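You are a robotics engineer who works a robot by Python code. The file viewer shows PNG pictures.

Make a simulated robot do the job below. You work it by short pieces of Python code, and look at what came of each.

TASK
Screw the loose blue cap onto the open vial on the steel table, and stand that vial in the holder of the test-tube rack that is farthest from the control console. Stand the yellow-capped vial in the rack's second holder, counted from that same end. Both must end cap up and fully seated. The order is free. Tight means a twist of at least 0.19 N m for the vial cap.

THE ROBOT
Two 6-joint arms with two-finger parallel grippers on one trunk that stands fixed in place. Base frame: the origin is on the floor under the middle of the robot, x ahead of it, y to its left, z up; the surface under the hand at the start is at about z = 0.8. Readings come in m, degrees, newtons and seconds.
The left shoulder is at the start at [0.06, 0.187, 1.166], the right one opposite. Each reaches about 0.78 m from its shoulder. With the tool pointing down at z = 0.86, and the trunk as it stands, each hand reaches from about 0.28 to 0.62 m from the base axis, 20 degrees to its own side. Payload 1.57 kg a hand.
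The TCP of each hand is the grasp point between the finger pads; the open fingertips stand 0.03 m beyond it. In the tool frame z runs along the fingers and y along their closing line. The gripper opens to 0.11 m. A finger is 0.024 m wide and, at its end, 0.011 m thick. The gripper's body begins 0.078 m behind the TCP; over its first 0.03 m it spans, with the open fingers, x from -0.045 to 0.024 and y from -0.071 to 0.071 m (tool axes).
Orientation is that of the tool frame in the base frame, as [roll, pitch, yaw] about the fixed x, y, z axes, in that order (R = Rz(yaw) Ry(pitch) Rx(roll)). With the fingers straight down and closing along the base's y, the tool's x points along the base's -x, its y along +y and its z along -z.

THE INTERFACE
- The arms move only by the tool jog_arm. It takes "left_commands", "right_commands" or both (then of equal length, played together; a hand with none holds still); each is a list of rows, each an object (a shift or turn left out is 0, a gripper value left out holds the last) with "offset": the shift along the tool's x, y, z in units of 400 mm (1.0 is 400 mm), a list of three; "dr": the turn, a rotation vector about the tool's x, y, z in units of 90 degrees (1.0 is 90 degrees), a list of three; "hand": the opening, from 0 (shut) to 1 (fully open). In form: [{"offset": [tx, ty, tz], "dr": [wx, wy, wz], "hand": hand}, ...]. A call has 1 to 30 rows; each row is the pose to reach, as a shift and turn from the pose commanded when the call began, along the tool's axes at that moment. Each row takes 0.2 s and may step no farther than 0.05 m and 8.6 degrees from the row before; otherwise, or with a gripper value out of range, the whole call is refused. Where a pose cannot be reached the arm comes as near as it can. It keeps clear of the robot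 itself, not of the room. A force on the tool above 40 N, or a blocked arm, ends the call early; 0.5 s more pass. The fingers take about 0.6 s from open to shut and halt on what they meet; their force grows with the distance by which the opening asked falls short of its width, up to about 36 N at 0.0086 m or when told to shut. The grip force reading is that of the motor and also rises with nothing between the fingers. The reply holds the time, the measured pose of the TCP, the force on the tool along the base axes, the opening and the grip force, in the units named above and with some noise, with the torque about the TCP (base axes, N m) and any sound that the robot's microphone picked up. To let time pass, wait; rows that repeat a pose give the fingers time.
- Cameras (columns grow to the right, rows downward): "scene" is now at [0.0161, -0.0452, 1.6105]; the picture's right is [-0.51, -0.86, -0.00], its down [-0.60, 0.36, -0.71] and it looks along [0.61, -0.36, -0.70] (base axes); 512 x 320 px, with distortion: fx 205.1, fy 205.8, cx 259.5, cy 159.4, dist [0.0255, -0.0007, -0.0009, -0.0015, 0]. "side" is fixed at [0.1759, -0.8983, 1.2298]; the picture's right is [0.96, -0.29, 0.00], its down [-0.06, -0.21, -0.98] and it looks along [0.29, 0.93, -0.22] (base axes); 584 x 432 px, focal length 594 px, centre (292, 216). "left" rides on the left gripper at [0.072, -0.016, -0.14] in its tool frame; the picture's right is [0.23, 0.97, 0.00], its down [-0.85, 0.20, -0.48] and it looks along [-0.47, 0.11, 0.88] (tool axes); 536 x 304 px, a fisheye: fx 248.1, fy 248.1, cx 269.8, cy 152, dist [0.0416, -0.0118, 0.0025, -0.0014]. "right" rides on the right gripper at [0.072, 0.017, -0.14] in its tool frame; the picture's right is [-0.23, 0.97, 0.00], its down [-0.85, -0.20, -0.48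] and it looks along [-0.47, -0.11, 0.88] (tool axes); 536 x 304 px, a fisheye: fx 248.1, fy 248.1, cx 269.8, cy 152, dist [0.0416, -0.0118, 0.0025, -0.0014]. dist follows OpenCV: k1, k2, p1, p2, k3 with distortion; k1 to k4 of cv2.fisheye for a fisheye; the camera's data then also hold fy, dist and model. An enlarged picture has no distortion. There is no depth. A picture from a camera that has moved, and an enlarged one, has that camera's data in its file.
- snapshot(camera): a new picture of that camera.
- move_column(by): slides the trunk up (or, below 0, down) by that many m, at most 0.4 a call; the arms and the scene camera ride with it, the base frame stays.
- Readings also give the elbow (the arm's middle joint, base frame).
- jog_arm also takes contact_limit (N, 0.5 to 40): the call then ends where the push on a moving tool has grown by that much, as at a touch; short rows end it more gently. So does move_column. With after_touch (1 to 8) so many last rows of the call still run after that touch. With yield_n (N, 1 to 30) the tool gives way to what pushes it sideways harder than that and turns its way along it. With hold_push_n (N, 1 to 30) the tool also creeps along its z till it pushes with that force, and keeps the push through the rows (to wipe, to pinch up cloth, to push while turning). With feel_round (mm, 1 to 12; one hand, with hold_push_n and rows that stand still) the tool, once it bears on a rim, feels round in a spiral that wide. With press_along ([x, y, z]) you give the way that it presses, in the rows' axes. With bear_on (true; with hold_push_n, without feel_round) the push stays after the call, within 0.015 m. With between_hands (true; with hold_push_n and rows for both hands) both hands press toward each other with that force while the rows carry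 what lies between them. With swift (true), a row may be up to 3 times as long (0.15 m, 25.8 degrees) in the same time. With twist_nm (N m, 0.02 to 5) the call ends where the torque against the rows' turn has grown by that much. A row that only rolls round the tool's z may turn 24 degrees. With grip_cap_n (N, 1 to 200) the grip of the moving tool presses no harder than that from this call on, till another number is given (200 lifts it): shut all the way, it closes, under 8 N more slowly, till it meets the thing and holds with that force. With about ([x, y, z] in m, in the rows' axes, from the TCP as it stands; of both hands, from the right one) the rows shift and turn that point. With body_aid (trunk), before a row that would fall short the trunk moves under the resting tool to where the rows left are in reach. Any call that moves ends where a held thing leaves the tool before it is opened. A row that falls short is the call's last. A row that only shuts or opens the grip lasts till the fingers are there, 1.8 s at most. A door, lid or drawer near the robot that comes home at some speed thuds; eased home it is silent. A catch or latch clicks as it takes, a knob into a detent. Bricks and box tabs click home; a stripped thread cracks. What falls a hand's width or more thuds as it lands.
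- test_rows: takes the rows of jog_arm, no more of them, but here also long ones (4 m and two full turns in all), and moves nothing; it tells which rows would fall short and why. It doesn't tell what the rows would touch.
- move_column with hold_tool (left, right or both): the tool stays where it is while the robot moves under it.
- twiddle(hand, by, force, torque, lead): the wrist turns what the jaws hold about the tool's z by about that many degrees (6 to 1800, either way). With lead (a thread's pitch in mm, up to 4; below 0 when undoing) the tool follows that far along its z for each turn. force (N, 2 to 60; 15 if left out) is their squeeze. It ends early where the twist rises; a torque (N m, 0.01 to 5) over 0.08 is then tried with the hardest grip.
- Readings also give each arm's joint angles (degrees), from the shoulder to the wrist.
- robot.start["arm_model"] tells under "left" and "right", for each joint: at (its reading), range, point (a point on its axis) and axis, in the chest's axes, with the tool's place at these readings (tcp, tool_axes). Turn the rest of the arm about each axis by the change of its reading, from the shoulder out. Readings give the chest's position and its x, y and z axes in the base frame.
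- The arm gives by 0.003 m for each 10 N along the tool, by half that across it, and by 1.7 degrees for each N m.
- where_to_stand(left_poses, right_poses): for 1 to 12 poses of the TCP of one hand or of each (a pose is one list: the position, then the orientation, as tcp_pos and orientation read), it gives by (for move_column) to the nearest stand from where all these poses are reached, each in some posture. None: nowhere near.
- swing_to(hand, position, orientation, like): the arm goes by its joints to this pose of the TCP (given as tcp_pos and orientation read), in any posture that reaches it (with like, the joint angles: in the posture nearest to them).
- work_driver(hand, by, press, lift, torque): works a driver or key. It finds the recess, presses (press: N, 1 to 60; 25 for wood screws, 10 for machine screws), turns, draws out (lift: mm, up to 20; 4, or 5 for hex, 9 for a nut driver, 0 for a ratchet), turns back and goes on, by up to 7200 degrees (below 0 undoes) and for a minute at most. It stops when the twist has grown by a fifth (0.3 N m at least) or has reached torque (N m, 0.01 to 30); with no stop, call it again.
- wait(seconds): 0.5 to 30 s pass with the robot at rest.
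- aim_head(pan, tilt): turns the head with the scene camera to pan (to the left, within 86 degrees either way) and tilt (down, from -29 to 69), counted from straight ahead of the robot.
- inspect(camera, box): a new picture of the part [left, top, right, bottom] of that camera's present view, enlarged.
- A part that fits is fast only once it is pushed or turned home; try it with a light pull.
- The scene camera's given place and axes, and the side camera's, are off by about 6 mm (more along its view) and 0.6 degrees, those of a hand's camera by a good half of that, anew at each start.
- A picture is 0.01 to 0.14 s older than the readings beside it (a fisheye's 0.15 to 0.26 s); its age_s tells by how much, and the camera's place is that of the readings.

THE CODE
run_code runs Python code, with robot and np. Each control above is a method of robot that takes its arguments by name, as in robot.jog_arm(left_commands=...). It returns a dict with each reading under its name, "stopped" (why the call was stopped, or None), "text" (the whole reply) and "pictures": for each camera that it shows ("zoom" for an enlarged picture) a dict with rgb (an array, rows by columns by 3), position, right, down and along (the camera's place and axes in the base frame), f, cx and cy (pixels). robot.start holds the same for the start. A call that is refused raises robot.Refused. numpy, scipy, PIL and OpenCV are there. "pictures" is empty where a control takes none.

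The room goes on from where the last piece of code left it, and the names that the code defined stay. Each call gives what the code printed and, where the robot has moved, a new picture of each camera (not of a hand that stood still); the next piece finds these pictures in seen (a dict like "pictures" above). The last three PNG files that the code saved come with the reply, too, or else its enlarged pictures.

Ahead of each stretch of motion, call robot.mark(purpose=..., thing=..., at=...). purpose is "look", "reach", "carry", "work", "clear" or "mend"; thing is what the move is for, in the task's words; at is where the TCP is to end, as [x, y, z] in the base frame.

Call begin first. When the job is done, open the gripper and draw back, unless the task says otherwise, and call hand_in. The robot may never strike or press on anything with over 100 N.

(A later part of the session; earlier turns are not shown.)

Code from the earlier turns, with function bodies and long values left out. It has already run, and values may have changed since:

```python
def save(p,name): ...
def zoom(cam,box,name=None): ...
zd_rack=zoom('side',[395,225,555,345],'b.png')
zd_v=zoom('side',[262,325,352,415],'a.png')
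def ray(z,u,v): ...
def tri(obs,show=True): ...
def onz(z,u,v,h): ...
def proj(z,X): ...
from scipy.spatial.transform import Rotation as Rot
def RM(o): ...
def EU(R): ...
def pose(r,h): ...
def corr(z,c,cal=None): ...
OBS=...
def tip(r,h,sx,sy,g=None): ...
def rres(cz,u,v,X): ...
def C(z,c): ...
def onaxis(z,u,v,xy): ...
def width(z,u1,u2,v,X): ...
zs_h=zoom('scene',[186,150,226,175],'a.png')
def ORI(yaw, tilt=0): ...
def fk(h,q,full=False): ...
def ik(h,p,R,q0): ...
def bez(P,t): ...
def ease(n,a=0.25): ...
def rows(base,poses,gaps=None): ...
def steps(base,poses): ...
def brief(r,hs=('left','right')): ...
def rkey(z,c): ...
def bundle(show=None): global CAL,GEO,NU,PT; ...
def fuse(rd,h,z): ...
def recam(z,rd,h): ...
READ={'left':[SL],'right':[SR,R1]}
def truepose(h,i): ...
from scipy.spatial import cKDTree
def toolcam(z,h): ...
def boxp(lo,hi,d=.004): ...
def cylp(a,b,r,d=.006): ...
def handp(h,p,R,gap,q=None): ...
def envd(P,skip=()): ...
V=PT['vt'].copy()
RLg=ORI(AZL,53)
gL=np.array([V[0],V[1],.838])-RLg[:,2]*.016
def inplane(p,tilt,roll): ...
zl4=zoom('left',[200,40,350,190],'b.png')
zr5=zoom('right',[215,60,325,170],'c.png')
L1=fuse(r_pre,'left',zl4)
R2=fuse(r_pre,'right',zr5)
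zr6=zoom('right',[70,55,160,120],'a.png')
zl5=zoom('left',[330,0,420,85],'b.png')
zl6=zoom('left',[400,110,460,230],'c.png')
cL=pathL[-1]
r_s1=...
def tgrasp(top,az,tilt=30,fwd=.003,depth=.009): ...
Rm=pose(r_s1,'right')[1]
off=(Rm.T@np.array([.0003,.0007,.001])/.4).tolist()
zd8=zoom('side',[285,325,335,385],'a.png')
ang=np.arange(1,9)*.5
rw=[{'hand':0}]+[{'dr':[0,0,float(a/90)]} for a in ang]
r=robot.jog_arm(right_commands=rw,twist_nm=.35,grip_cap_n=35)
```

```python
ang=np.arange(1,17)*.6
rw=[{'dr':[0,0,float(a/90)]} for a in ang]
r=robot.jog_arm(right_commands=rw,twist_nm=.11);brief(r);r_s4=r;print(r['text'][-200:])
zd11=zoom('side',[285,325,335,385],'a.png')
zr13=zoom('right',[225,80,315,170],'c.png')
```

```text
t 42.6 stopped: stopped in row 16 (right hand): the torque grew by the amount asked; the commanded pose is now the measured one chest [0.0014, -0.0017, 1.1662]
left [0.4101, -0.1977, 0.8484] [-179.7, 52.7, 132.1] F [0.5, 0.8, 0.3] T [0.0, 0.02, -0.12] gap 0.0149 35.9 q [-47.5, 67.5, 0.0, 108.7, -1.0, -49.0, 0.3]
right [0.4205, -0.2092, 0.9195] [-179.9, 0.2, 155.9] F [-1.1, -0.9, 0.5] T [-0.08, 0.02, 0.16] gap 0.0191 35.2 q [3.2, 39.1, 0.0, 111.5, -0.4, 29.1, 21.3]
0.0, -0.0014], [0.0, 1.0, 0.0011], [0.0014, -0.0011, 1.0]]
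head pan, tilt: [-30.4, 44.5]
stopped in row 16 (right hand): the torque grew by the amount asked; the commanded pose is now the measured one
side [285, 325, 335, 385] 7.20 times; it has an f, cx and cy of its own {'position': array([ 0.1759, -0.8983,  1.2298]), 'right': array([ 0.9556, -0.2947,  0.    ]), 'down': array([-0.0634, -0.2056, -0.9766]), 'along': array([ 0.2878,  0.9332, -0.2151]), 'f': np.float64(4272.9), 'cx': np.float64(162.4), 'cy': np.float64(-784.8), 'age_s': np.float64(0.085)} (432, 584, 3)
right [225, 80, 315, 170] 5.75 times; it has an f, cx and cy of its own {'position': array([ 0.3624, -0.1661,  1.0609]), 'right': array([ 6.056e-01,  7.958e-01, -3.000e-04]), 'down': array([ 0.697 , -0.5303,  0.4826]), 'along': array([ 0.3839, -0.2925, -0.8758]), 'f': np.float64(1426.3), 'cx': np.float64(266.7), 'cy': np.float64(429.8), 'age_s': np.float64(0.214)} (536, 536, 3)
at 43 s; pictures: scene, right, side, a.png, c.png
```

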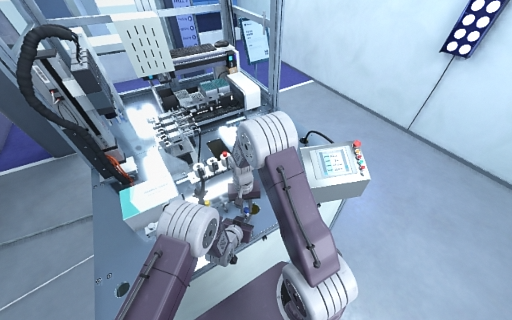

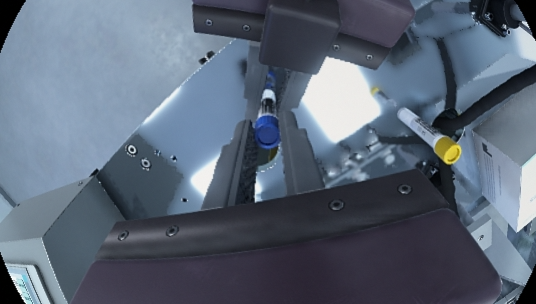

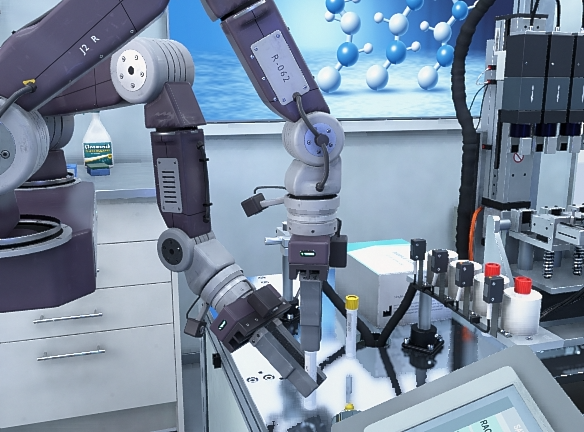

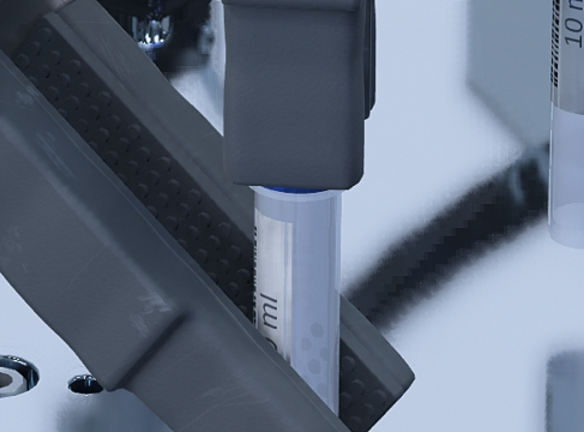

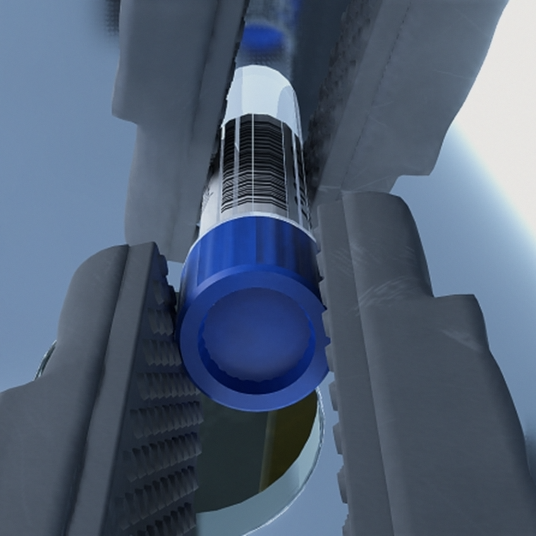

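```python
rw=[{'dr':[0,0,float(a/90)]} for a in (.8,1.5,2.1,2.5)]
r=robot.jog_arm(right_commands=rw);brief(r);r_s5=r;print(r['text'][-120:])
zd12=zoom('side',[285,325,335,385],'a.png')
zr14=zoom('right',[225,80,315,170],'b.png')
zr15=zoom('right',[390,95,470,175],'c.png')
```

```text
t 43.7 stopped: None chest [0.0012, -0.0017, 1.1663]
left [0.4102, -0.1973, 0.8483] [-179.6, 52.7, 132.1] F [3.0, 1.0, 0.1] T [-0.02, 0.05, -0.26] gap 0.0149 36.4 q [-47.2, 67.5, 0.0, 108.7, -1.5, -49.0, 0.5]
right [0.4204, -0.2085, 0.9193] [-180.0, 0.5, 153.7] F [-2.9, -1.2, 2.6] T [-0.11, 0.14, 0.3] gap 0.0191 35.5 q [3.0, 39.0, 0.0, 111.8, -0.7, 28.8, 24.0]
.0017, 1.1663]
chest axes: [[1.0, 0.0, -0.0012], [0.0, 1.0, 0.001], [0.0012, -0.001, 1.0]]
head pan, tilt: [-30.4, 44.5]
side [285, 325, 335, 385] 7.20 times; it has an f, cx and cy of its own {'position': array([ 0.1759, -0.8983,  1.2298]), 'right': array([ 0.9556, -0.2947,  0.    ]), 'down': array([-0.0634, -0.2056, -0.9766]), 'along': array([ 0.2878,  0.9332, -0.2151]), 'f': np.float64(4272.9), 'cx': np.float64(162.4), 'cy': np.float64(-784.8), 'age_s': np.float64(0.039)} (432, 584, 3)
right [225, 80, 315, 170] 5.75 times; it has an f, cx and cy of its own {'position': array([ 0.363 , -0.1607,  1.06  ]), 'right': array([ 6.358e-01,  7.719e-01, -1.000e-04]), 'down': array([ 0.675 , -0.556 ,  0.4851]), 'along': array([ 0.3744, -0.3085, -0.8745]), 'f': np.float64(1426.3), 'cx': np.float64(266.7), 'cy': np.float64(429.8), 'age_s': np.float64(0.234)} (536, 536, 3)
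right [390, 95, 470, 175] 4.24 times; it has an f, cx and cy of its own {'position': array([ 0.363 , -0.1607,  1.06  ]), 'right': array([ 6.358e-01,  7.719e-01, -1.000e-04]), 'down': array([ 0.675 , -0.556 ,  0.4851]), 'along': array([ 0.3744, -0.3085, -0.8745]), 'f': np.float64(1052.4), 'cx': np.float64(-549.0), 'cy': np.float64(361.0), 'age_s': np.float64(0.234)} (536, 536, 3)
at 44 s; pictures: scene, side, a.png, b.png, c.png
```

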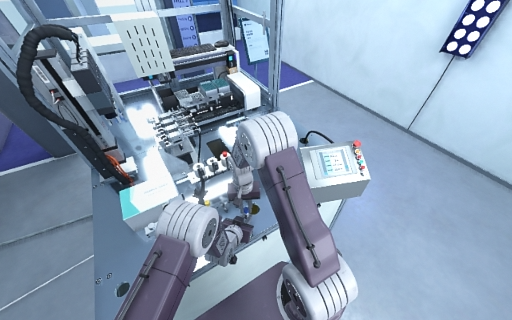

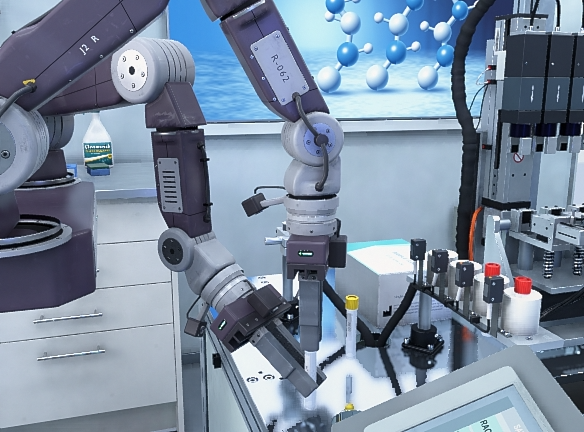

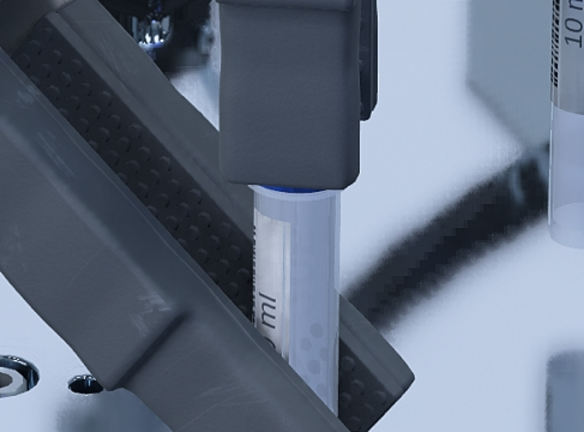

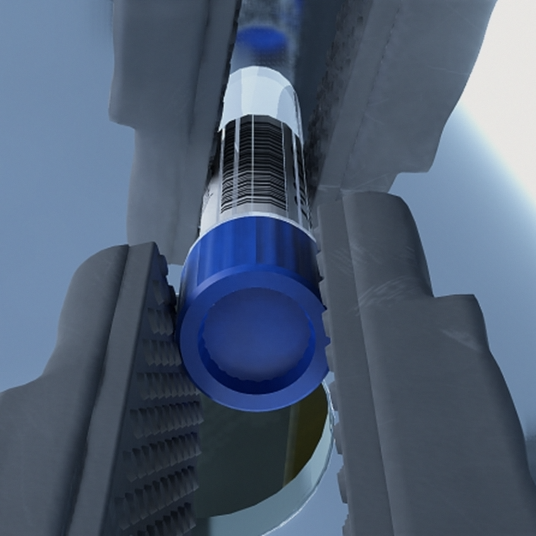

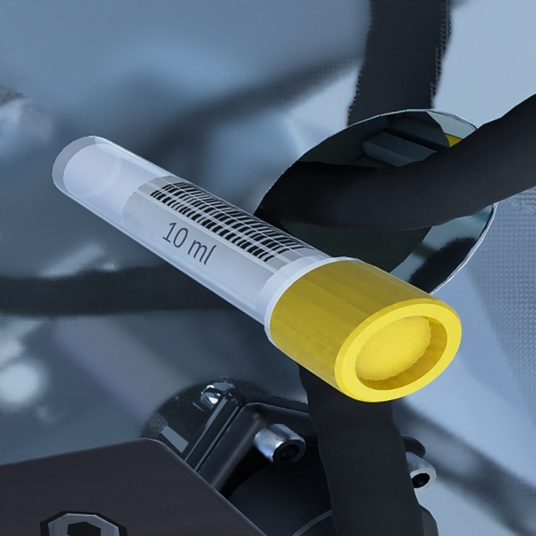

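```python
R3=fuse(r_s5,'right',zr15);recam(zr15,R3,'right')
READ['right']+=[R2,R3];READ['left']+=[L1]
OBS['yel']+=[('right',zr6,174,333),('right',zr15,401,352)]
OBS['b2']+=[('left',zl5,151,104)];OBS['b1']+=[('left',zl5,214,257)];OBS['h2']+=[('left',zl5,373,451)]
OBS['vb']=[('right',zr5,262,166),('left',zl4,272,170),('side',zd_v,308,392)]
OBS['yb']=[('right',zr6,429,254),('left',zl6,258,58),('right',zr15,87,166),('side',zd_v,500,156)]
bundle(['vt','vb','yel','yb','b1','h2','red3','red4'])
sh=C(zs_h,'scene');zt=onaxis(C(zd_rack,'side'),463,244,PT['red4'])[2]
H1=onz(sh,155,210,zt);H2=onz(sh,332,140,zt);print(H1,H2,'hole dia',np.linalg.norm(onz(sh,127,214,zt)-onz(sh,183,206,zt)))
top=np.array([.4201,-.2085,.9007]);print(onaxis(C(zd8,'side'),298,78,top))
cR=pose(R3,'right');print(cR[0],EU(cR[1]))
gB=tgrasp(top,50)
tip0=cR[0]+cR[1][:,2]*.03;tip1=gB[0]+gB[1][:,2]*.03
ss=ease(15,.25);pathR=[]
for s in ss:
    R=ORI(-26.3+76.3*(1-(1-s)**1.3),30*s**1.8);pathR.append((tip0+(tip1-tip0)*s+[0,0,.003*np.sin(np.pi*s)]-R[:,2]*.03,R))
print(steps(cR,pathR))
q=np.array(r['right_joint angles']);PA=handp('left',gL,RLg,.016,np.array(r['left_joint angles']));A=cKDTree(PA)
for p in pathR:
    q,e=ik('right',*p,q);B=handp('right',*p,.03,q);d,i=A.query(B);k=d.argmin();print(np.round(q),int(d[k]*1000),np.round(p[1].T@(B[k]-p[0]),3),np.round(RLg.T@(PA[i[k]]-gL),3))
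print(robot.test_rows(right_commands=rows(cR,pathR,[.03]*15))['text'])
```

```text
scene [-8.2  2.8 -1.3] [-0.44 -0.02  0.67]
side [0.6 0.8 2.7] [-0.25  0.32 -0.12]
left [-0.7 -1.4 -1.1] [-0.23 -0.03 -0.34]
right [ 1.6 -1.   3.9] [0.36 0.29 0.04]
('left', 0) [0.4 0.  0. ] [ 0.04 -0.06  0.06]
('left', 1) [ 0.4 -0.5  0.4] [-0.02  0.01 -0.06]
('right', 0) [ 0.2 -0.1  0.2] [ 0.01 -0.05  0.03]
('right', 1) [ 0.2 -0.1 -0.1] [-0.03 -0.06  0.03]
('right', 2) [-0.5  0.5 -0.2] [ 0.04  0.02 -0.01]
('right', 3) [-0.9  0.1 -0.3] [-0.01  0.09  0.05]
geo [-0.31  0.68  0.49] [[-0.1, 0.1], [-0.3, -0.1], [0.4, -0.2], [0.0, -0.2], [0.0, -0.2], [0.0, 0.1], [0.1, -0.3], [0.1, -0.1], [-0.0, 0.1], [0.6, 0.2], [-0.0, 0.2], [-0.0, -0.4], [0.2, -0.0], [-0.1, 0.0], [-0.0, -0.4], [-0.5, 0.2], [-0.5, -0.0]]
vt [ 0.4207 -0.2083  0.8977] [0.4 0.4 0.7] [[0.3, 0.1], [0.1, -0.1], [0.1, -0.1], [-0.0, -0.2], [0.0, 0.0]]
b1 [ 0.3886 -0.1127  0.7989] [0.5 0.4 0.8] [[0.1, -0.1], [0.2, -0.2], [0.0, 0.1], [0.1, 0.5], [-0.0, -0.2], [-0.1, 0.1]]
h2 [ 0.4383 -0.1018  0.8001] [0.5 0.5 0.8] [[-0.1, -0.2], [-0.3, -0.1], [-0.1, -0.1], [0.1, 0.0]]
red3 [ 0.669  -0.2411  0.9878] [0.8 0.7 0.9] [[-0.1, -0.1], [-0.2, 0.1], [-0.1, 0.1]]
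red4 [ 0.6694 -0.3036  0.9877] [0.8 0.7 0.9] [[-0.2, -0.6], [-0.0, 0.1], [-0.0, -0.2]]
yel [ 0.5297 -0.0894  0.9007] [0.6 0.6 0.8] [[1.0, 0.1], [0.0, 0.9], [2.3, 0.6], [-0.0, 0.1], [0.2, -0.0], [0.0, 0.1]]
vb [ 0.4206 -0.2094  0.7997] [0.5 0.5 0.8] [[-0.0, 0.1], [-0.0, 0.0], [0.3, 0.2]]
yb [ 0.53   -0.0891  0.8006] [0.6 0.6 0.9] [[-0.2, -0.0], [-0.1, -0.1], [-0.1, -0.3], [0.3, -0.4]]
[ 0.6695971  -0.1151621   0.96951415] [ 0.66964504 -0.17790034  0.96951415] hole dia 0.018298591789652492
[ 0.42018284 -0.20852928  0.90272335]
[ 0.4209796  -0.20787992  0.91893819] [179.96454779   0.46273993 153.63557773]
(np.float64(0.0023228961374265984), np.float64(8.263561957741256))
[  3.  40.  -0. 111.  -0.  30.  22.] 14 [0.012 0.026 0.03 ] [-0.014  0.021 -0.032]
[  3.  40.  -0. 111.  -0.  30.  19.] 14 [0.012 0.026 0.03 ] [-0.014  0.018 -0.032]
[  3.  39.  -0. 111.  -0.  29.  13.] 13 [0.012 0.026 0.03 ] [-0.014  0.018 -0.035]
[  3.  39.  -0. 113.  -0.  27.   5.] 12 [0.012 0.026 0.03 ] [-0.014  0.015 -0.035]
[  3.  38.  -0. 115.   0.  25.  -4.] 11 [ 0.014  0.035 -0.011] [-0.045  0.014 -0.078]
[  4.  37.  -0. 117.   3.  22. -14.] 9 [ 0.014  0.035 -0.011] [-0.045  0.006 -0.078]
[  5.  36.  -0. 119.   8.  18. -28.] 8 [ 0.014  0.035 -0.011] [-0.045  0.002 -0.078]
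[  7.  35.  -0. 122.  19.  15. -48.] 8 [ 0.014  0.035 -0.011] [-0.045 -0.006 -0.078]
[  9.  35.  -0. 124.  38.  13. -75.] 8 [ 0.014  0.035 -0.011] [-0.045 -0.014 -0.078]
[  12.   35.   -0.  126.   58.   15. -104.] 10 [ 0.014  0.035 -0.014] [-0.045 -0.018 -0.078]
[  16.   36.   -0.  127.   72.   18. -126.] 10 [0.012 0.026 0.03 ] [-0.014 -0.008 -0.035]
[  19.   37.   -0.  127.   78.   23. -140.] 10 [0.012 0.026 0.03 ] [-0.014 -0.011 -0.035]
[  22.   39.   -0.  127.   80.   26. -147.] 9 [0.012 0.026 0.03 ] [-0.014 -0.011 -0.032]
[  24.   39.   -0.  126.   81.   28. -151.] 9 [0.012 0.026 0.03 ] [-0.014 -0.011 -0.032]
[  24.   40.   -0.  126.   81.   29. -152.] 9 [0.012 0.026 0.03 ] [-0.014 -0.011 -0.032]
every row is in reach
at 44 s; pictures: scene, side
```

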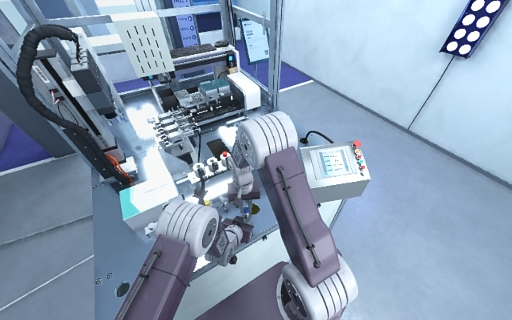

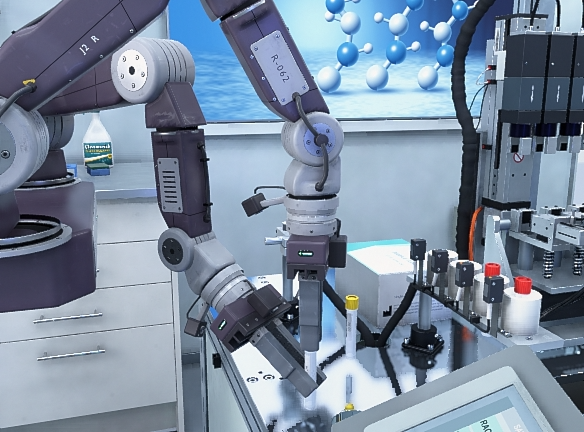

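```python
pt,Rt=truepose('right',3);cR=(pt+[.0004,.0002,-.0007],Rt)
top=np.array([.4203,-.2085,.9003]);gB=tgrasp(top,50)
tip0=cR[0]+cR[1][:,2]*.03;tip1=gB[0]+gB[1][:,2]*.03;pathR=[cR]
for s in ease(15,.25):
    R=ORI(-26.3+76.3*(1-(1-s)**1.3),30*s**1.8);pathR.append((tip0+(tip1-tip0)*s+[0,0,.002*np.sin(np.pi*s)]-R[:,2]*.03,R))
pathR.append(pathR[-1])
robot.mark(purpose='reach',thing='blue-capped vial',at=gB[0].tolist())
r=robot.jog_arm(right_commands=rows(cR,pathR,[.029]*16+[0]),grip_cap_n=22);brief(r);r_t=r;cR=pathR[-1];print(cR[0],EU(cR[1]));print(r['text'][-120:])
zd13=zoom('side',[275,315,345,415],'a.png')
zr16=zoom('right',[205,30,335,170],'b.png')
zs13=zoom('scene',[226,200,266,230],'c.png')
```

```text
t 48.4 stopped: None chest [0.0012, -0.0021, 1.1662]
left [0.4103, -0.198, 0.8484] [-179.6, 52.7, 132.4] F [0.2, -1.6, -0.9] T [0.08, 0.07, -0.03] gap 0.0147 35.8 q [-47.6, 67.4, 0.0, 108.7, -0.6, -48.9, 0.3]
right [0.4114, -0.2191, 0.92] [179.8, 30.1, -130.5] F [-1.2, 1.3, -0.8] T [0.0, -0.01, 0.01] gap 0.0192 21.1 q [24.4, 39.1, 0.0, 127.1, 81.5, 29.2, -151.8]
[ 0.41258655 -0.21769253  0.91728076] [-180.   30. -130.]
021, 1.1662]
chest axes: [[1.0, 0.0, -0.0012], [0.0, 1.0, 0.0014], [0.0012, -0.0014, 1.0]]
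head pan, tilt: [-30.4, 44.5]
side [275, 315, 345, 415] 4.32 times; it has an f, cx and cy of its own {'position': array([ 0.1759, -0.8983,  1.2298]), 'right': array([ 0.9556, -0.2947,  0.    ]), 'down': array([-0.0634, -0.2056, -0.9766]), 'along': array([ 0.2878,  0.9332, -0.2151]), 'f': np.float64(2563.7), 'cx': np.float64(214.2), 'cy': np.float64(-427.7), 'age_s': np.float64(0.058)} (432, 584, 3)
right [205, 30, 335, 170] 3.50 times; it has an f, cx and cy of its own {'position': array([ 0.3133, -0.3092,  1.0052]), 'right': array([-0.6134,  0.7813,  0.1157]), 'down': array([0.4767, 0.2494, 0.843 ]), 'along': array([ 0.6297,  0.5722, -0.5254]), 'f': np.float64(869.4), 'cx': np.float64(266.9), 'cy': np.float64(471.2), 'age_s': np.float64(0.22)} (536, 536, 3)
scene [226, 200, 266, 230] 10.73 times; it has an f, cx and cy of its own {'position': array([ 0.0159, -0.0458,  1.6105]), 'right': array([-5.068e-01, -8.621e-01, -6.000e-04]), 'down': array([-0.6048,  0.3561, -0.7123]), 'along': array([ 0.6143, -0.3606, -0.7019]), 'f': np.float64(2200.2), 'cx': np.float64(400.1), 'cy': np.float64(-433.3), 'age_s': np.float64(0.028)} (320, 512, 3)
at 48 s; pictures: scene, right, side, a.png, b.png, c.png
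```

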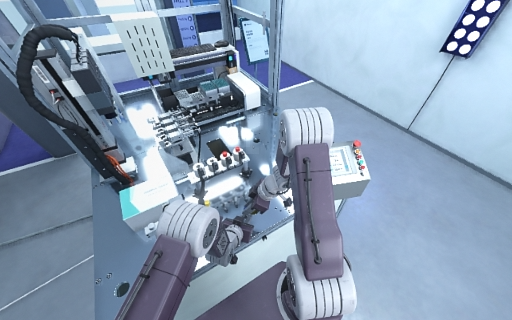

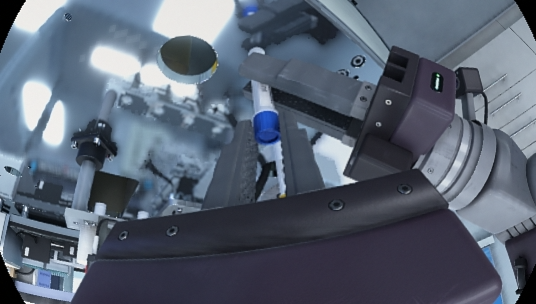

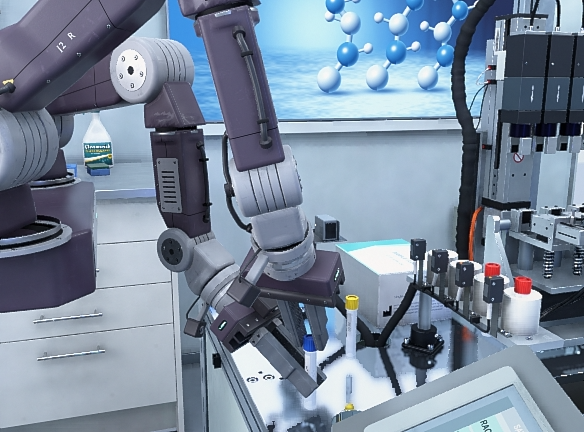

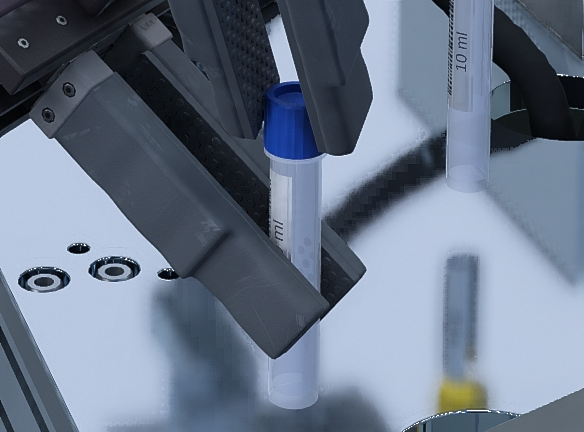

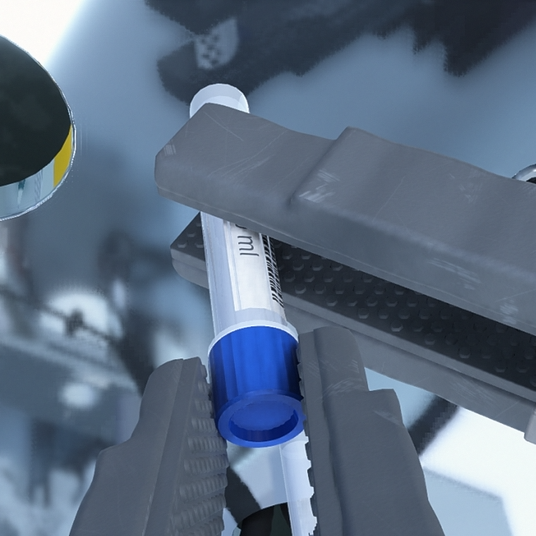

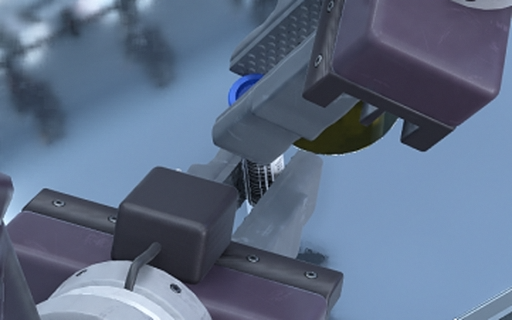

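```python
R4=fuse(r_t,'right',zr16);p4,Rr4=pose(R4,'right');print(p4,EU(Rr4))
recam(zr16,R4,'right');c=C(zr16,'right');print(onaxis(c,260,418,top),onaxis(c,219,103,top),onz(c,219,103,.8))
a=C(zd13,'side');print([(sx,sy,np.round(proj(a,tip(R4,'right',sx,sy)),0).tolist()) for sy in(1,-1) for sx in (1,-1)])
cR=(p4+[0,-.0002,.0002],Rr4)
topT=Rr4.T@(top-p4);print('cap top in tool',topT)
def held(topw,az,Rg,azg,tT):
    R=Rot.from_euler('z',az-azg,degrees=True).as_matrix()@Rg;return np.array(topw)-R@tT,R
hv=H1+[0,0,.1005+.011]
n=24;ss=ease(n,.25)
def sm(x): x=np.clip(x,0,1);return x*x*(3-2*x)
TP=[bez([top,top+[0,0,.12],top+[.03,.01,.25],hv+[-.04,-.01,.085],hv+[0,0,.075],hv],s) for s in ss]
pathR=[held(t,50-40*sm((s-.1)/.75),Rr4,50,topT) for t,s in zip(TP,ss)]
endL=np.array([.325,-.05,.975]);sl=list(ease(13,.3))+[1]*(n-13)
PL=[bez([gL,gL-RLg[:,2]*.1,endL],s) for s in sl];pathL=[(p,inplane(p,53-17*s,0)) for p,s in zip(PL,sl)]
print(steps(cR,pathR),steps(cL,pathL))
qL=np.array(r['left_joint angles']);qR=np.array(r['right_joint angles'])
for i,(a,b,t) in enumerate(zip(pathL,pathR,TP)):
    qL,e=ik('left',*a,qL);qR,e2=ik('right',*b,qR)
    A=handp('left',*a,.04,qL);B=np.concatenate([handp('right',*b,.02,qR),cylp(t,t-[0,0,.1],.008,.003)])
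    print(i,np.round(t,3),np.round(qL),np.round(qR),'LR',int(1000*cKDTree(A).query(B)[0].min()),envd(A,('vial',)),envd(B,('vial',)))
RW=dict(left_commands=rows(cL,[cL]+pathL,[.04]*(n+1)),right_commands=rows(cR,[cR]+pathR))
print(robot.test_rows(**RW)['text'])
```

```text
[ 0.41152897 -0.21832385  0.91923178] [ 179.73570335   30.12918249 -130.55307723]
[ 0.42046192 -0.20867558  0.8998585 ] [ 0.41985136 -0.20801952  0.79548939] [ 0.41755673 -0.21016206  0.8       ]
[(1, 1, [255.0, 142.0]), (-1, 1, [280.0, 80.0]), (1, -1, [313.0, 153.0]), (-1, -1, [338.0, 90.0])]
cap top in tool [-0.001885   -0.00038328  0.02298154]
(np.float64(0.03144671368323981), np.float64(4.436071737031958)) (np.float64(0.024386706229925406), np.float64(2.0871764868758804))
0 [ 0.42  -0.208  0.903] [-48.  67.  -0. 109.  -0. -49.   0.] [  24.   39.    0.  127.   80.   29. -150.] LR 11 {'table': 21} {'table': 3}
1 [ 0.42  -0.208  0.911] [-48.  66.  -0. 111.  -0. -49.   0.] [  24.   37.    0.  127.   78.   30. -147.] LR 11 {'table': 26} {'table': 11}
2 [ 0.421 -0.208  0.925] [-48.  63.  -0. 115.  -0. -49.   0.] [  24.   35.    0.  127.   73.   30. -142.] LR 12 {'table': 34} {'table': 25}
3 [ 0.422 -0.208  0.945] [-47.  59.  -0. 120.  -0. -48.   0.] [  24.   31.    0.  127.   67.   32. -135.] LR 20 {'table': 46} {'table': 44}
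4 [ 0.426 -0.206  0.969] [-47.  55.  -0. 125.  -0. -47.   0.] [  24.   27.    0.  126.   60.   34. -126.] LR 36 {} {}
5 [ 0.433 -0.204  0.998] [-47.  50.  -0. 129.  -0. -45.   0.] [  23.   22.    0.  124.   54.   36. -116.] LR 55 {} {}
6 [ 0.444 -0.2    1.027] [-46.  45.  -0. 134.  -0. -43.   0.] [  21.   19.    0.  121.   48.   39. -105.] LR 81 {} {}
7 [ 0.458 -0.194  1.054] [-45.  40.  -0. 138.  -0. -40.   0.] [ 18.  16.   0. 117.  43.  41. -94.] LR 108 {} {}
8 [ 0.476 -0.187  1.077] [-44.  35.  -0. 142.  -0. -37.   0.] [ 16.  15.   0. 113.  39.  42. -83.] LR 134 {} {}
9 [ 0.496 -0.179  1.097] [-43.  30.  -0. 145.  -0. -33.   0.] [ 12.  15.   0. 108.  35.  42. -72.] LR 140 {} {}
10 [ 0.519 -0.171  1.113] [-43.  26.  -0. 147.  -0. -30.   0.] [  9.  16.   0. 102.  30.  42. -60.] LR 143 {} {}
11 [ 0.542 -0.162  1.126] [-42.  24.  -0. 148.  -0. -28.   0.] [  6.  18.   0.  96.  24.  43. -48.] LR 144 {} {}
12 [ 0.565 -0.153  1.135] [-42.  23.  -0. 148.  -0. -28.   0.] [  3.  21.   0.  89.  19.  44. -37.] LR 140 {} {}
13 [ 0.588 -0.144  1.14 ] [-42.  23.  -0. 148.  -0. -28.   0.] [  0.  25.   0.  82.  14.  45. -27.] LR 134 {} {'sens': 49}
14 [ 0.609 -0.136  1.142] [-42.  23.  -0. 148.  -0. -28.   0.] [ -2.  29.   0.  75.  10.  47. -18.] LR 128 {} {'sens': 45}
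15 [ 0.628 -0.13   1.14 ] [-42.  23.  -0. 148.  -0. -28.   0.] [ -4.  33.   0.  68.   6.  49. -12.] LR 124 {} {'sens': 43}
16 [ 0.643 -0.124  1.135] [-42.  23.  -0. 148.  -0. -28.   0.] [-5. 37.  0. 63.  4. 50. -7.] LR 122 {} {'sens': 38}
17 [ 0.655 -0.12   1.127] [-42.  23.  -0. 148.  -0. -28.   0.] [-6. 40.  0. 58.  3. 51. -5.] LR 123 {} {'sens': 30}
18 [ 0.663 -0.117  1.116] [-42.  23.  -0. 148.  -0. -28.   0.] [-6. 43.  0. 56.  3. 51. -5.] LR 124 {} {'sens': 24}
19 [ 0.667 -0.116  1.105] [-42.  23.  -0. 148.  -0. -28.   0.] [-6. 44.  0. 56.  3. 50. -5.] LR 123 {} {'sens': 20}
20 [ 0.669 -0.115  1.096] [-42.  23.  -0. 148.  -0. -28.   0.] [-6. 45.  0. 57.  3. 48. -5.] LR 122 {} {'sens': 20}
21 [ 0.669 -0.115  1.088] [-42.  23.  -0. 148.  -0. -28.   0.] [-6. 45.  0. 58.  3. 47. -5.] LR 122 {} {'sens': 21}
22 [ 0.67  -0.115  1.083] [-42.  23.  -0. 148.  -0. -28.   0.] [-6. 46.  0. 59.  3. 46. -5.] LR 122 {} {'sens': 21, 'rackplate': 47}
23 [ 0.67  -0.115  1.081] [-42.  23.  -0. 148.  -0. -28.   0.] [-6. 46.  0. 59.  3. 45. -5.] LR 122 {} {'sens': 21, 'rackplate': 46}
left hand would fall short: row 13, 14, 15, 16, 17, 18, 19, 20, 21, 22, 23, 24, 25 (row 13: joint 3 at its end (1 is at the shoulder); short by 0.012 m and 1.0 degrees; the last pose is in reach with the trunk moved by -0.05 m; with body_aid the robot looks for a place from which the rows are in reach)
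at 48 s; pictures: scene, side
```

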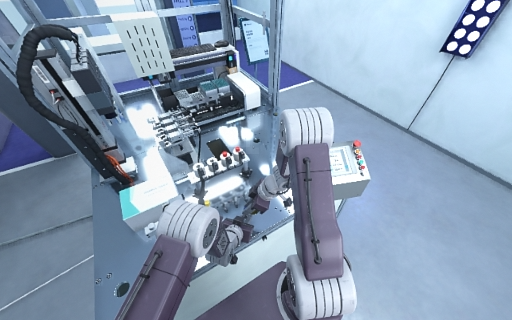

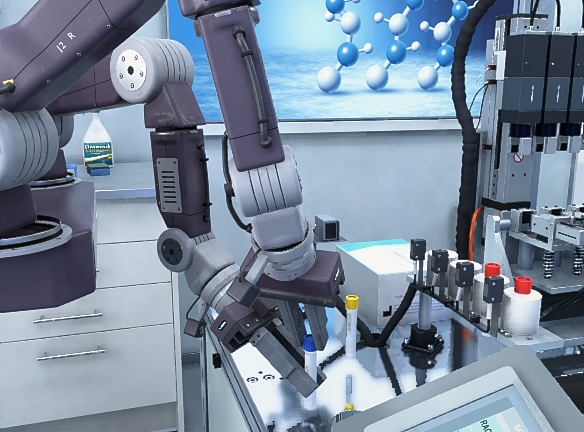

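```python
endL=np.array([.332,-.058,.965])
PL=[bez([gL,gL-RLg[:,2]*.1,endL],s) for s in sl];pathL=[(p,inplane(p,53-21*s,0)) for p,s in zip(PL,sl)]
qL,e=ik('left',*pathL[-1],qL);A=handp('left',*pathL[-1],.04,qL)
gy=tgrasp(PT['yel'],50);qy,e=ik('right',*gy,[1,48,0,104,71,24,-115])
print(np.round(qL),envd(A,('vial',)),cKDTree(A).query(handp('right',*gy,.04,qy))[0].min())
RW=dict(left_commands=rows(cL,[cL]+pathL,[.036]*(n+1)),right_commands=rows(cR,[cR]+pathR))
t=robot.test_rows(**RW)['text'];print(t)
if t.startswith('every'):
    robot.mark(purpose='carry',thing='blue-capped vial to the farthest holder',at=held(H1+[0,0,.018],10,Rr4,50,topT)[0].tolist())
    r=robot.jog_arm(**RW);brief(r);r_h1=r;cR=pathR[-1];cL=pathL[-1];print(cR[0],EU(cR[1]))
    zd14=zoom('side',[395,175,495,275],'a.png')
    zr17=zoom('right',[195,0,335,150],'b.png')
    zs14=zoom('scene',[176,125,246,185],'c.png')
```

```text
[-42.  25.  -0. 143.  -0. -20.   0.] {} 0.07839235304161503
every row is in reach
t 54.0 stopped: None chest [0.0014, 0.0001, 1.1653]
left [0.3315, -0.0565, 0.9648] [-179.6, 32.0, 137.9] F [0.0, -0.2, 0.0] T [0.01, -0.01, -0.01] gap 0.0356 0.0 q [-41.4, 25.0, 0.0, 143.2, -2.4, -20.3, 1.5]
right [0.6576, -0.1173, 1.1007] [179.9, 29.7, -170.3] F [0.6, -0.3, -0.2] T [0.0, -0.02, -0.02] gap 0.0192 21.4 q [-6.1, 45.6, 0.0, 58.8, 2.6, 45.8, -5.0]
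[ 0.65656345 -0.1170497   1.09994593] [ 179.73570335   30.12918249 -170.55307723]
side [395, 175, 495, 275] 4.32 times; it has an f, cx and cy of its own {'position': array([ 0.1759, -0.8983,  1.2298]), 'right': array([ 0.9556, -0.2947,  0.    ]), 'down': array([-0.0634, -0.2056, -0.9766]), 'along': array([ 0.2878,  0.9332, -0.2151]), 'f': np.float64(2563.7), 'cx': np.float64(-369.0), 'cy': np.float64(177.1), 'age_s': np.float64(0.061)} (432, 584, 3)
right [195, 0, 335, 150] 3.06 times; it has an f, cx and cy of its own {'position': array([ 0.5245, -0.1228,  1.1867]), 'right': array([0.03  , 0.993 , 0.1148]), 'down': array([ 0.5289, -0.1132,  0.8411]), 'along': array([ 0.8482,  0.0355, -0.5285]), 'f': np.float64(760.2), 'cx': np.float64(285.9), 'cy': np.float64(541.9), 'age_s': np.float64(0.223)} (536, 536, 3)
scene [176, 125, 246, 185] 5.36 times; it has an f, cx and cy of its own {'position': array([ 0.0164, -0.0442,  1.6105]), 'right': array([-5.068e-01, -8.621e-01,  4.000e-04]), 'down': array([-0.605 ,  0.3554, -0.7125]), 'along': array([ 0.6141, -0.3613, -0.7017]), 'f': np.float64(1100.1), 'cx': np.float64(514.6), 'cy': np.float64(183.3), 'age_s': np.float64(0.031)} (320, 512, 3)
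at 54 s; pictures: scene, right, left, side, a.png, b.png, c.png
```

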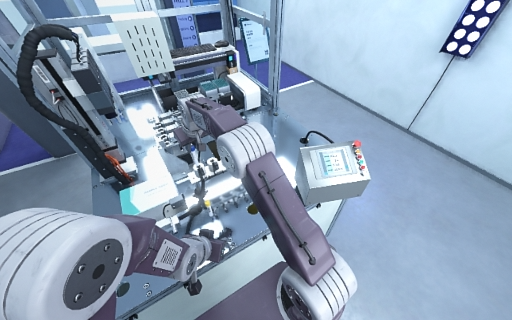

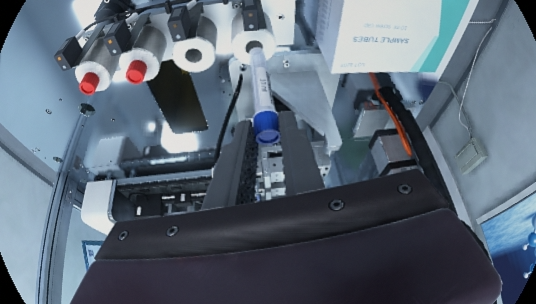

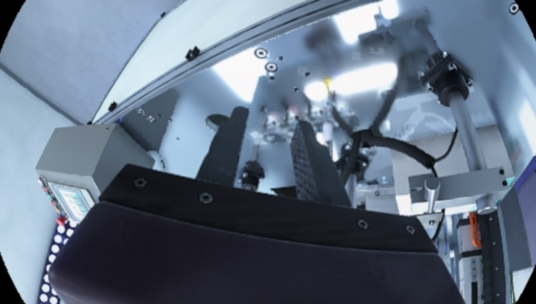

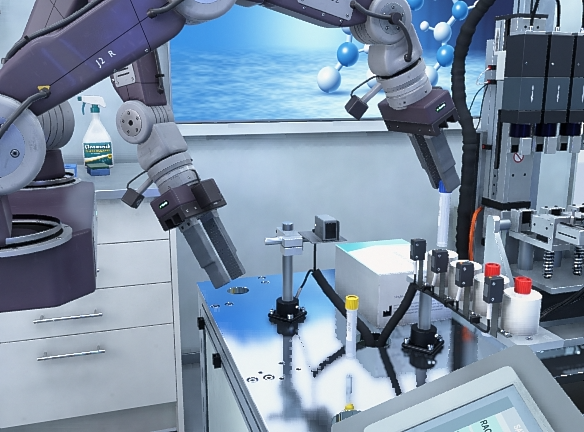

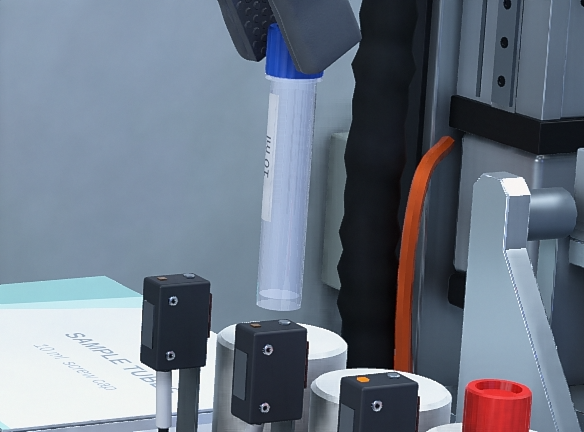

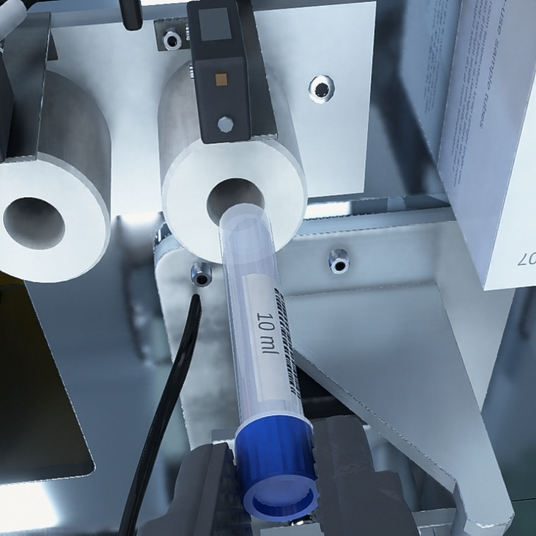

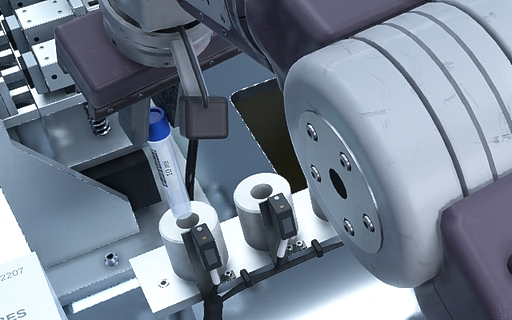

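```python
zr18=zoom('right',[226,18,286,78],'a.png')
zd15=zoom('side',[420,232,468,268],'b.png')
zr19=zoom('right',[70,15,230,105],'c.png')
R5=fuse(r_h1,'right',zr17)
for z in (zr17,zr18,zr19): recam(z,R5,'right')
```

```text
right [226, 18, 286, 78] 7.42 times; it has an f, cx and cy of its own {'position': array([ 0.5245, -0.1228,  1.1867]), 'right': array([0.03  , 0.993 , 0.1148]), 'down': array([ 0.5289, -0.1132,  0.8411]), 'along': array([ 0.8482,  0.0355, -0.5285]), 'f': np.float64(1839.8), 'cx': np.float64(381.3), 'cy': np.float64(1099.8), 'age_s': np.float64(0.223)} (536, 536, 3)
side [420, 232, 468, 268] 12.00 times; it has an f, cx and cy of its own {'position': array([ 0.1759, -0.8983,  1.2298]), 'right': array([ 0.9556, -0.2947,  0.    ]), 'down': array([-0.0634, -0.2056, -0.9766]), 'along': array([ 0.2878,  0.9332, -0.2151]), 'f': np.float64(7121.5), 'cx': np.float64(-1532.0), 'cy': np.float64(-192.0), 'age_s': np.float64(0.061)} (432, 584, 3)
right [70, 15, 230, 105] 2.19 times; it has an f, cx and cy of its own {'position': array([ 0.5245, -0.1228,  1.1867]), 'right': array([0.03  , 0.993 , 0.1148]), 'down': array([ 0.5289, -0.1132,  0.8411]), 'along': array([ 0.8482,  0.0355, -0.5285]), 'f': np.float64(542.6), 'cx': np.float64(624.4), 'cy': np.float64(534.2), 'age_s': np.float64(0.223)} (536, 536, 3)
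at 54 s; pictures: a.png, b.png, c.png
```

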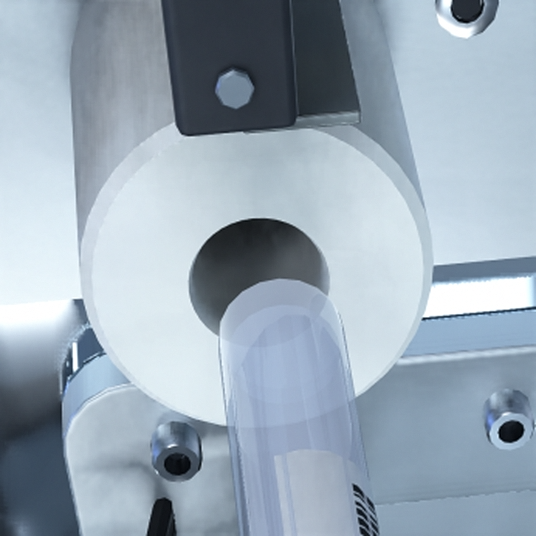

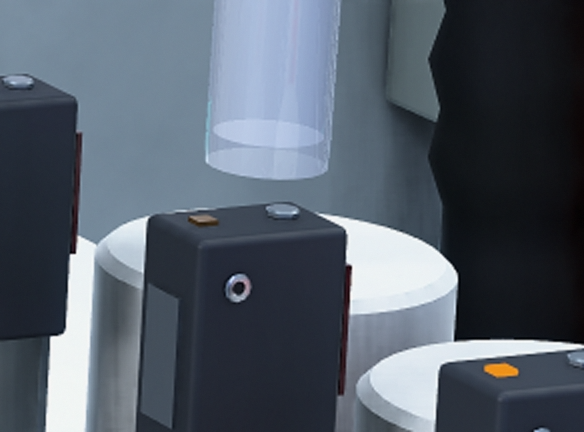

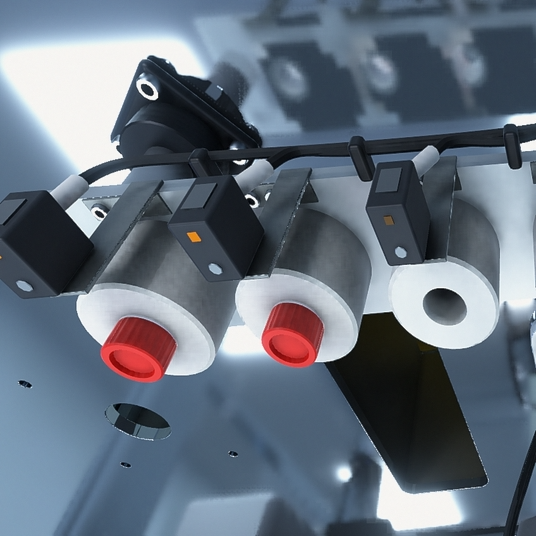

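```python
a=C(zd15,'side');a2=C(zd14,'side');c=C(zr18,'right');c2=C(zr17,'right');b=C(zs14,'scene')
print('hole1');h1=tri([(a,276,259),(c,259,282)])
print('foot');ft=tri([(a,267.5,163),(c,280,334)])
print('flange');fl=tri([(a2,294,75),(c2,273,436)])
print('captop',onaxis(c2,281,498,fl))
print('foot-hole',(ft-h1)*1000,'lean',np.degrees((fl-ft)[:2]/(fl-ft)[2]))
print('hole2',onz(c2,34.5,223,h1[2]),onz(C(zr19,'right'),444,306,h1[2]),'dia',np.linalg.norm(onz(c,189,284,h1[2])-onz(c,330,280,h1[2])))
print('scene hole1',onz(b,187.5,220.5,h1[2]),'foot',onz(b,183,211,ft[2]),'hole2',onz(b,261,191.5,h1[2]))
print('red',onz(C(zr19,'right'),289,350,.9878),onz(C(zr19,'right'),133,363,.9878))
print(pose(R5,'right')[0],cR[0])
```

```text
hole1
[ 0.6697 -0.1161  0.9685] [array([-0.,  0., -0.]), array([ 0., -0.,  0.])]
foot
[ 0.6687 -0.1144  0.9812] [array([-0.,  0., -0.]), array([ 0., -0.,  0.])]
flange
[ 0.6685 -0.1147  1.0651] [array([ 0.3, -0.1,  0.4]), array([-0.3,  0.1, -0.4])]
captop [ 0.66845522 -0.11474401  1.08306705]
foot-hole [-1.04381551  1.69527262 12.60168021] lean [-0.14208984 -0.23997347]
hole2 [ 0.6697599  -0.17815119  0.96854958] [ 0.66944464 -0.17846662  0.96854958] dia 0.018133717860025933
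scene hole1 [ 0.67060945 -0.11533773  0.96854958] foot [ 0.66957521 -0.11414779  0.98115126] hole2 [ 0.67063044 -0.17782446  0.96854958]
red [ 0.66977205 -0.24013708  0.9878    ] [ 0.66883162 -0.3011538   0.9878    ]
[ 0.65794618 -0.1164513   1.09998089] [ 0.65656345 -0.1170497   1.09994593]
at 54 s; pictures: none, as the robot has not moved
```

```python
d=np.array([.00105,-.0016,-.010])
pathR=[(cR[0]+d*np.array([a_,a_,b_]),cR[1]) for a_,b_ in((.5,.25),(.9,.7),(1,1))]
r=robot.jog_arm(right_commands=rows(cR,pathR));brief(r,['right']);cR=pathR[-1]
zr20=zoom('right',[226,22,286,82],'a.png')
zd16=zoom('side',[420,232,468,268],'b.png')
R6=fuse(r,'right',zr20);recam(zr20,R6,'right');
```

```text
t 55.1 stopped: None chest [0.0013, 0.0002, 1.1653]
right [0.6581, -0.1188, 1.0905] [179.9, 29.8, -170.3] F [0.4, 0.6, 0.1] T [0.0, 0.05, -0.04] gap 0.0192 21.1 q [-5.8, 46.1, 0.0, 60.2, 2.9, 43.9, -5.5]
right [226, 22, 286, 82] 7.52 times; it has an f, cx and cy of its own {'position': array([ 0.5253, -0.1251,  1.1778]), 'right': array([0.0275, 0.9931, 0.1137]), 'down': array([ 0.5305, -0.1109,  0.8403]), 'along': array([ 0.8472,  0.0373, -0.5299]), 'f': np.float64(1865.8), 'cx': np.float64(382.5), 'cy': np.float64(1075.6), 'age_s': np.float64(0.224)} (536, 536, 3)
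side [420, 232, 468, 268] 12.00 times; it has an f, cx and cy of its own {'position': array([ 0.1759, -0.8983,  1.2298]), 'right': array([ 0.9556, -0.2947,  0.    ]), 'down': array([-0.0634, -0.2056, -0.9766]), 'along': array([ 0.2878,  0.9332, -0.2151]), 'f': np.float64(7121.5), 'cx': np.float64(-1532.0), 'cy': np.float64(-192.0), 'age_s': np.float64(0.062)} (432, 584, 3)
at 55 s; pictures: scene, right, side, a.png, b.png
```

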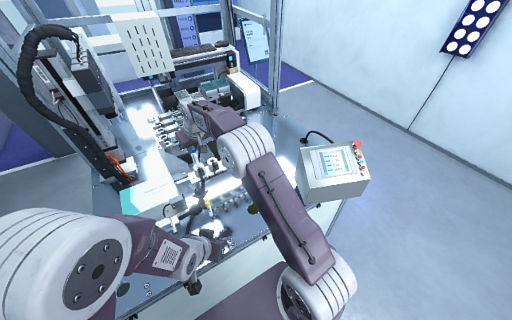

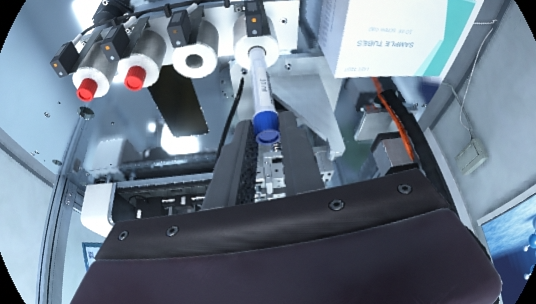

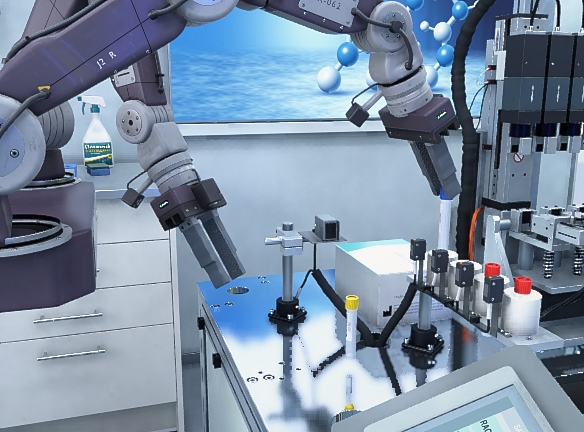

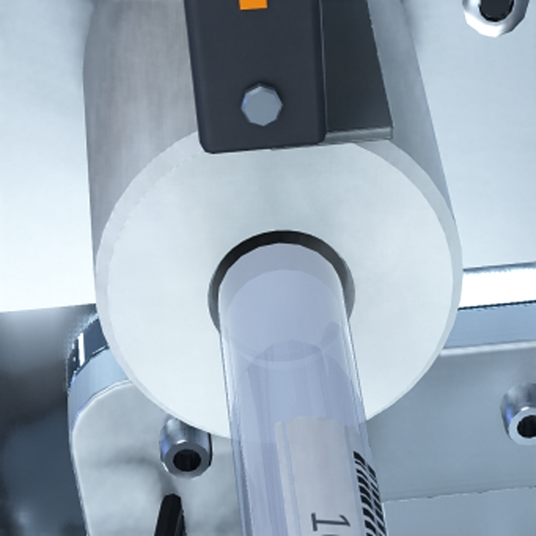

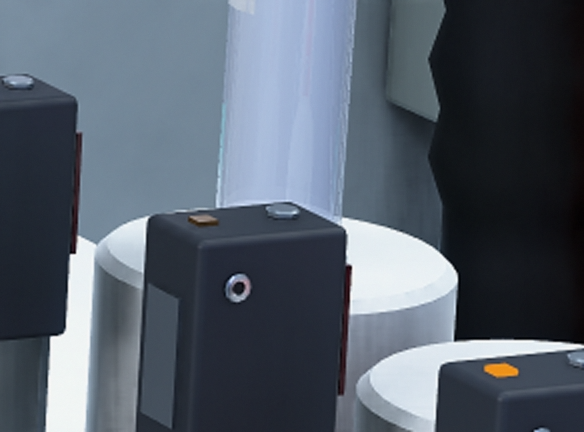

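```python
dz=[.002,.005]+list(np.arange(.010,.0801,.005))+[.082,.0835,.085,.086,.087,.088,.089]
pathR=[(cR[0]+[0,.0003*min(1,d/.08),-d],cR[1]) for d in dz]
r=robot.jog_arm(right_commands=rows(cR,pathR),contact_limit=3.5);brief(r,['right']);r_in=r;print(len(dz),r['text'][-200:])
zr21=zoom('right',[60,40,330,190],'a.png')
zd17=zoom('side',[405,225,545,305],'b.png')
zr22=zoom('right',[225,80,315,170],'c.png')
```

```text
t 60.4 stopped: stopped in row 23 (right hand): the force on the tool changed by as much as was asked; the commanded pose now lies on the row's line, as far along as the tool got chest [0.0012, 0.0001, 1.1653]
right [0.6598, -0.1177, 1.0047] [179.9, 29.7, -170.3] F [0.3, 0.0, 0.4] T [0.01, 0.01, 0.01] gap 0.0192 20.9 q [-5.8, 52.3, 0.0, 67.9, 3.9, 30.0, -6.8]
24 , 1.0]]
head pan, tilt: [-30.4, 44.5]
stopped in row 23 (right hand): the force on the tool changed by as much as was asked; the commanded pose now lies on the row's line, as far along as the tool got
right [60, 40, 330, 190] 1.49 times; it has an f, cx and cy of its own {'position': array([ 0.5276, -0.1249,  1.0934]), 'right': array([0.0298, 0.993 , 0.1146]), 'down': array([ 0.5308, -0.1129,  0.84  ]), 'along': array([ 0.847 ,  0.0358, -0.5304]), 'f': np.float64(369.3), 'cx': np.float64(438.7), 'cy': np.float64(348.3), 'age_s': np.float64(0.227)} (536, 536, 3)
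side [405, 225, 545, 305] 4.17 times; it has an f, cx and cy of its own {'position': array([ 0.1759, -0.8983,  1.2298]), 'right': array([ 0.9556, -0.2947,  0.    ]), 'down': array([-0.0634, -0.2056, -0.9766]), 'along': array([ 0.2878,  0.9332, -0.2151]), 'f': np.float64(2475.6), 'cx': np.float64(-471.4), 'cy': np.float64(11.6), 'age_s': np.float64(0.065)} (432, 584, 3)
right [225, 80, 315, 170] 5.75 times; it has an f, cx and cy of its own {'position': array([ 0.5276, -0.1249,  1.0934]), 'right': array([0.0298, 0.993 , 0.1146]), 'down': array([ 0.5308, -0.1129,  0.84  ]), 'along': array([ 0.847 ,  0.0358, -0.5304]), 'f': np.float64(1426.3), 'cx': np.float64(266.7), 'cy': np.float64(429.8), 'age_s': np.float64(0.227)} (536, 536, 3)
at 60 s; pictures: scene, right, side, a.png, b.png, c.png
```

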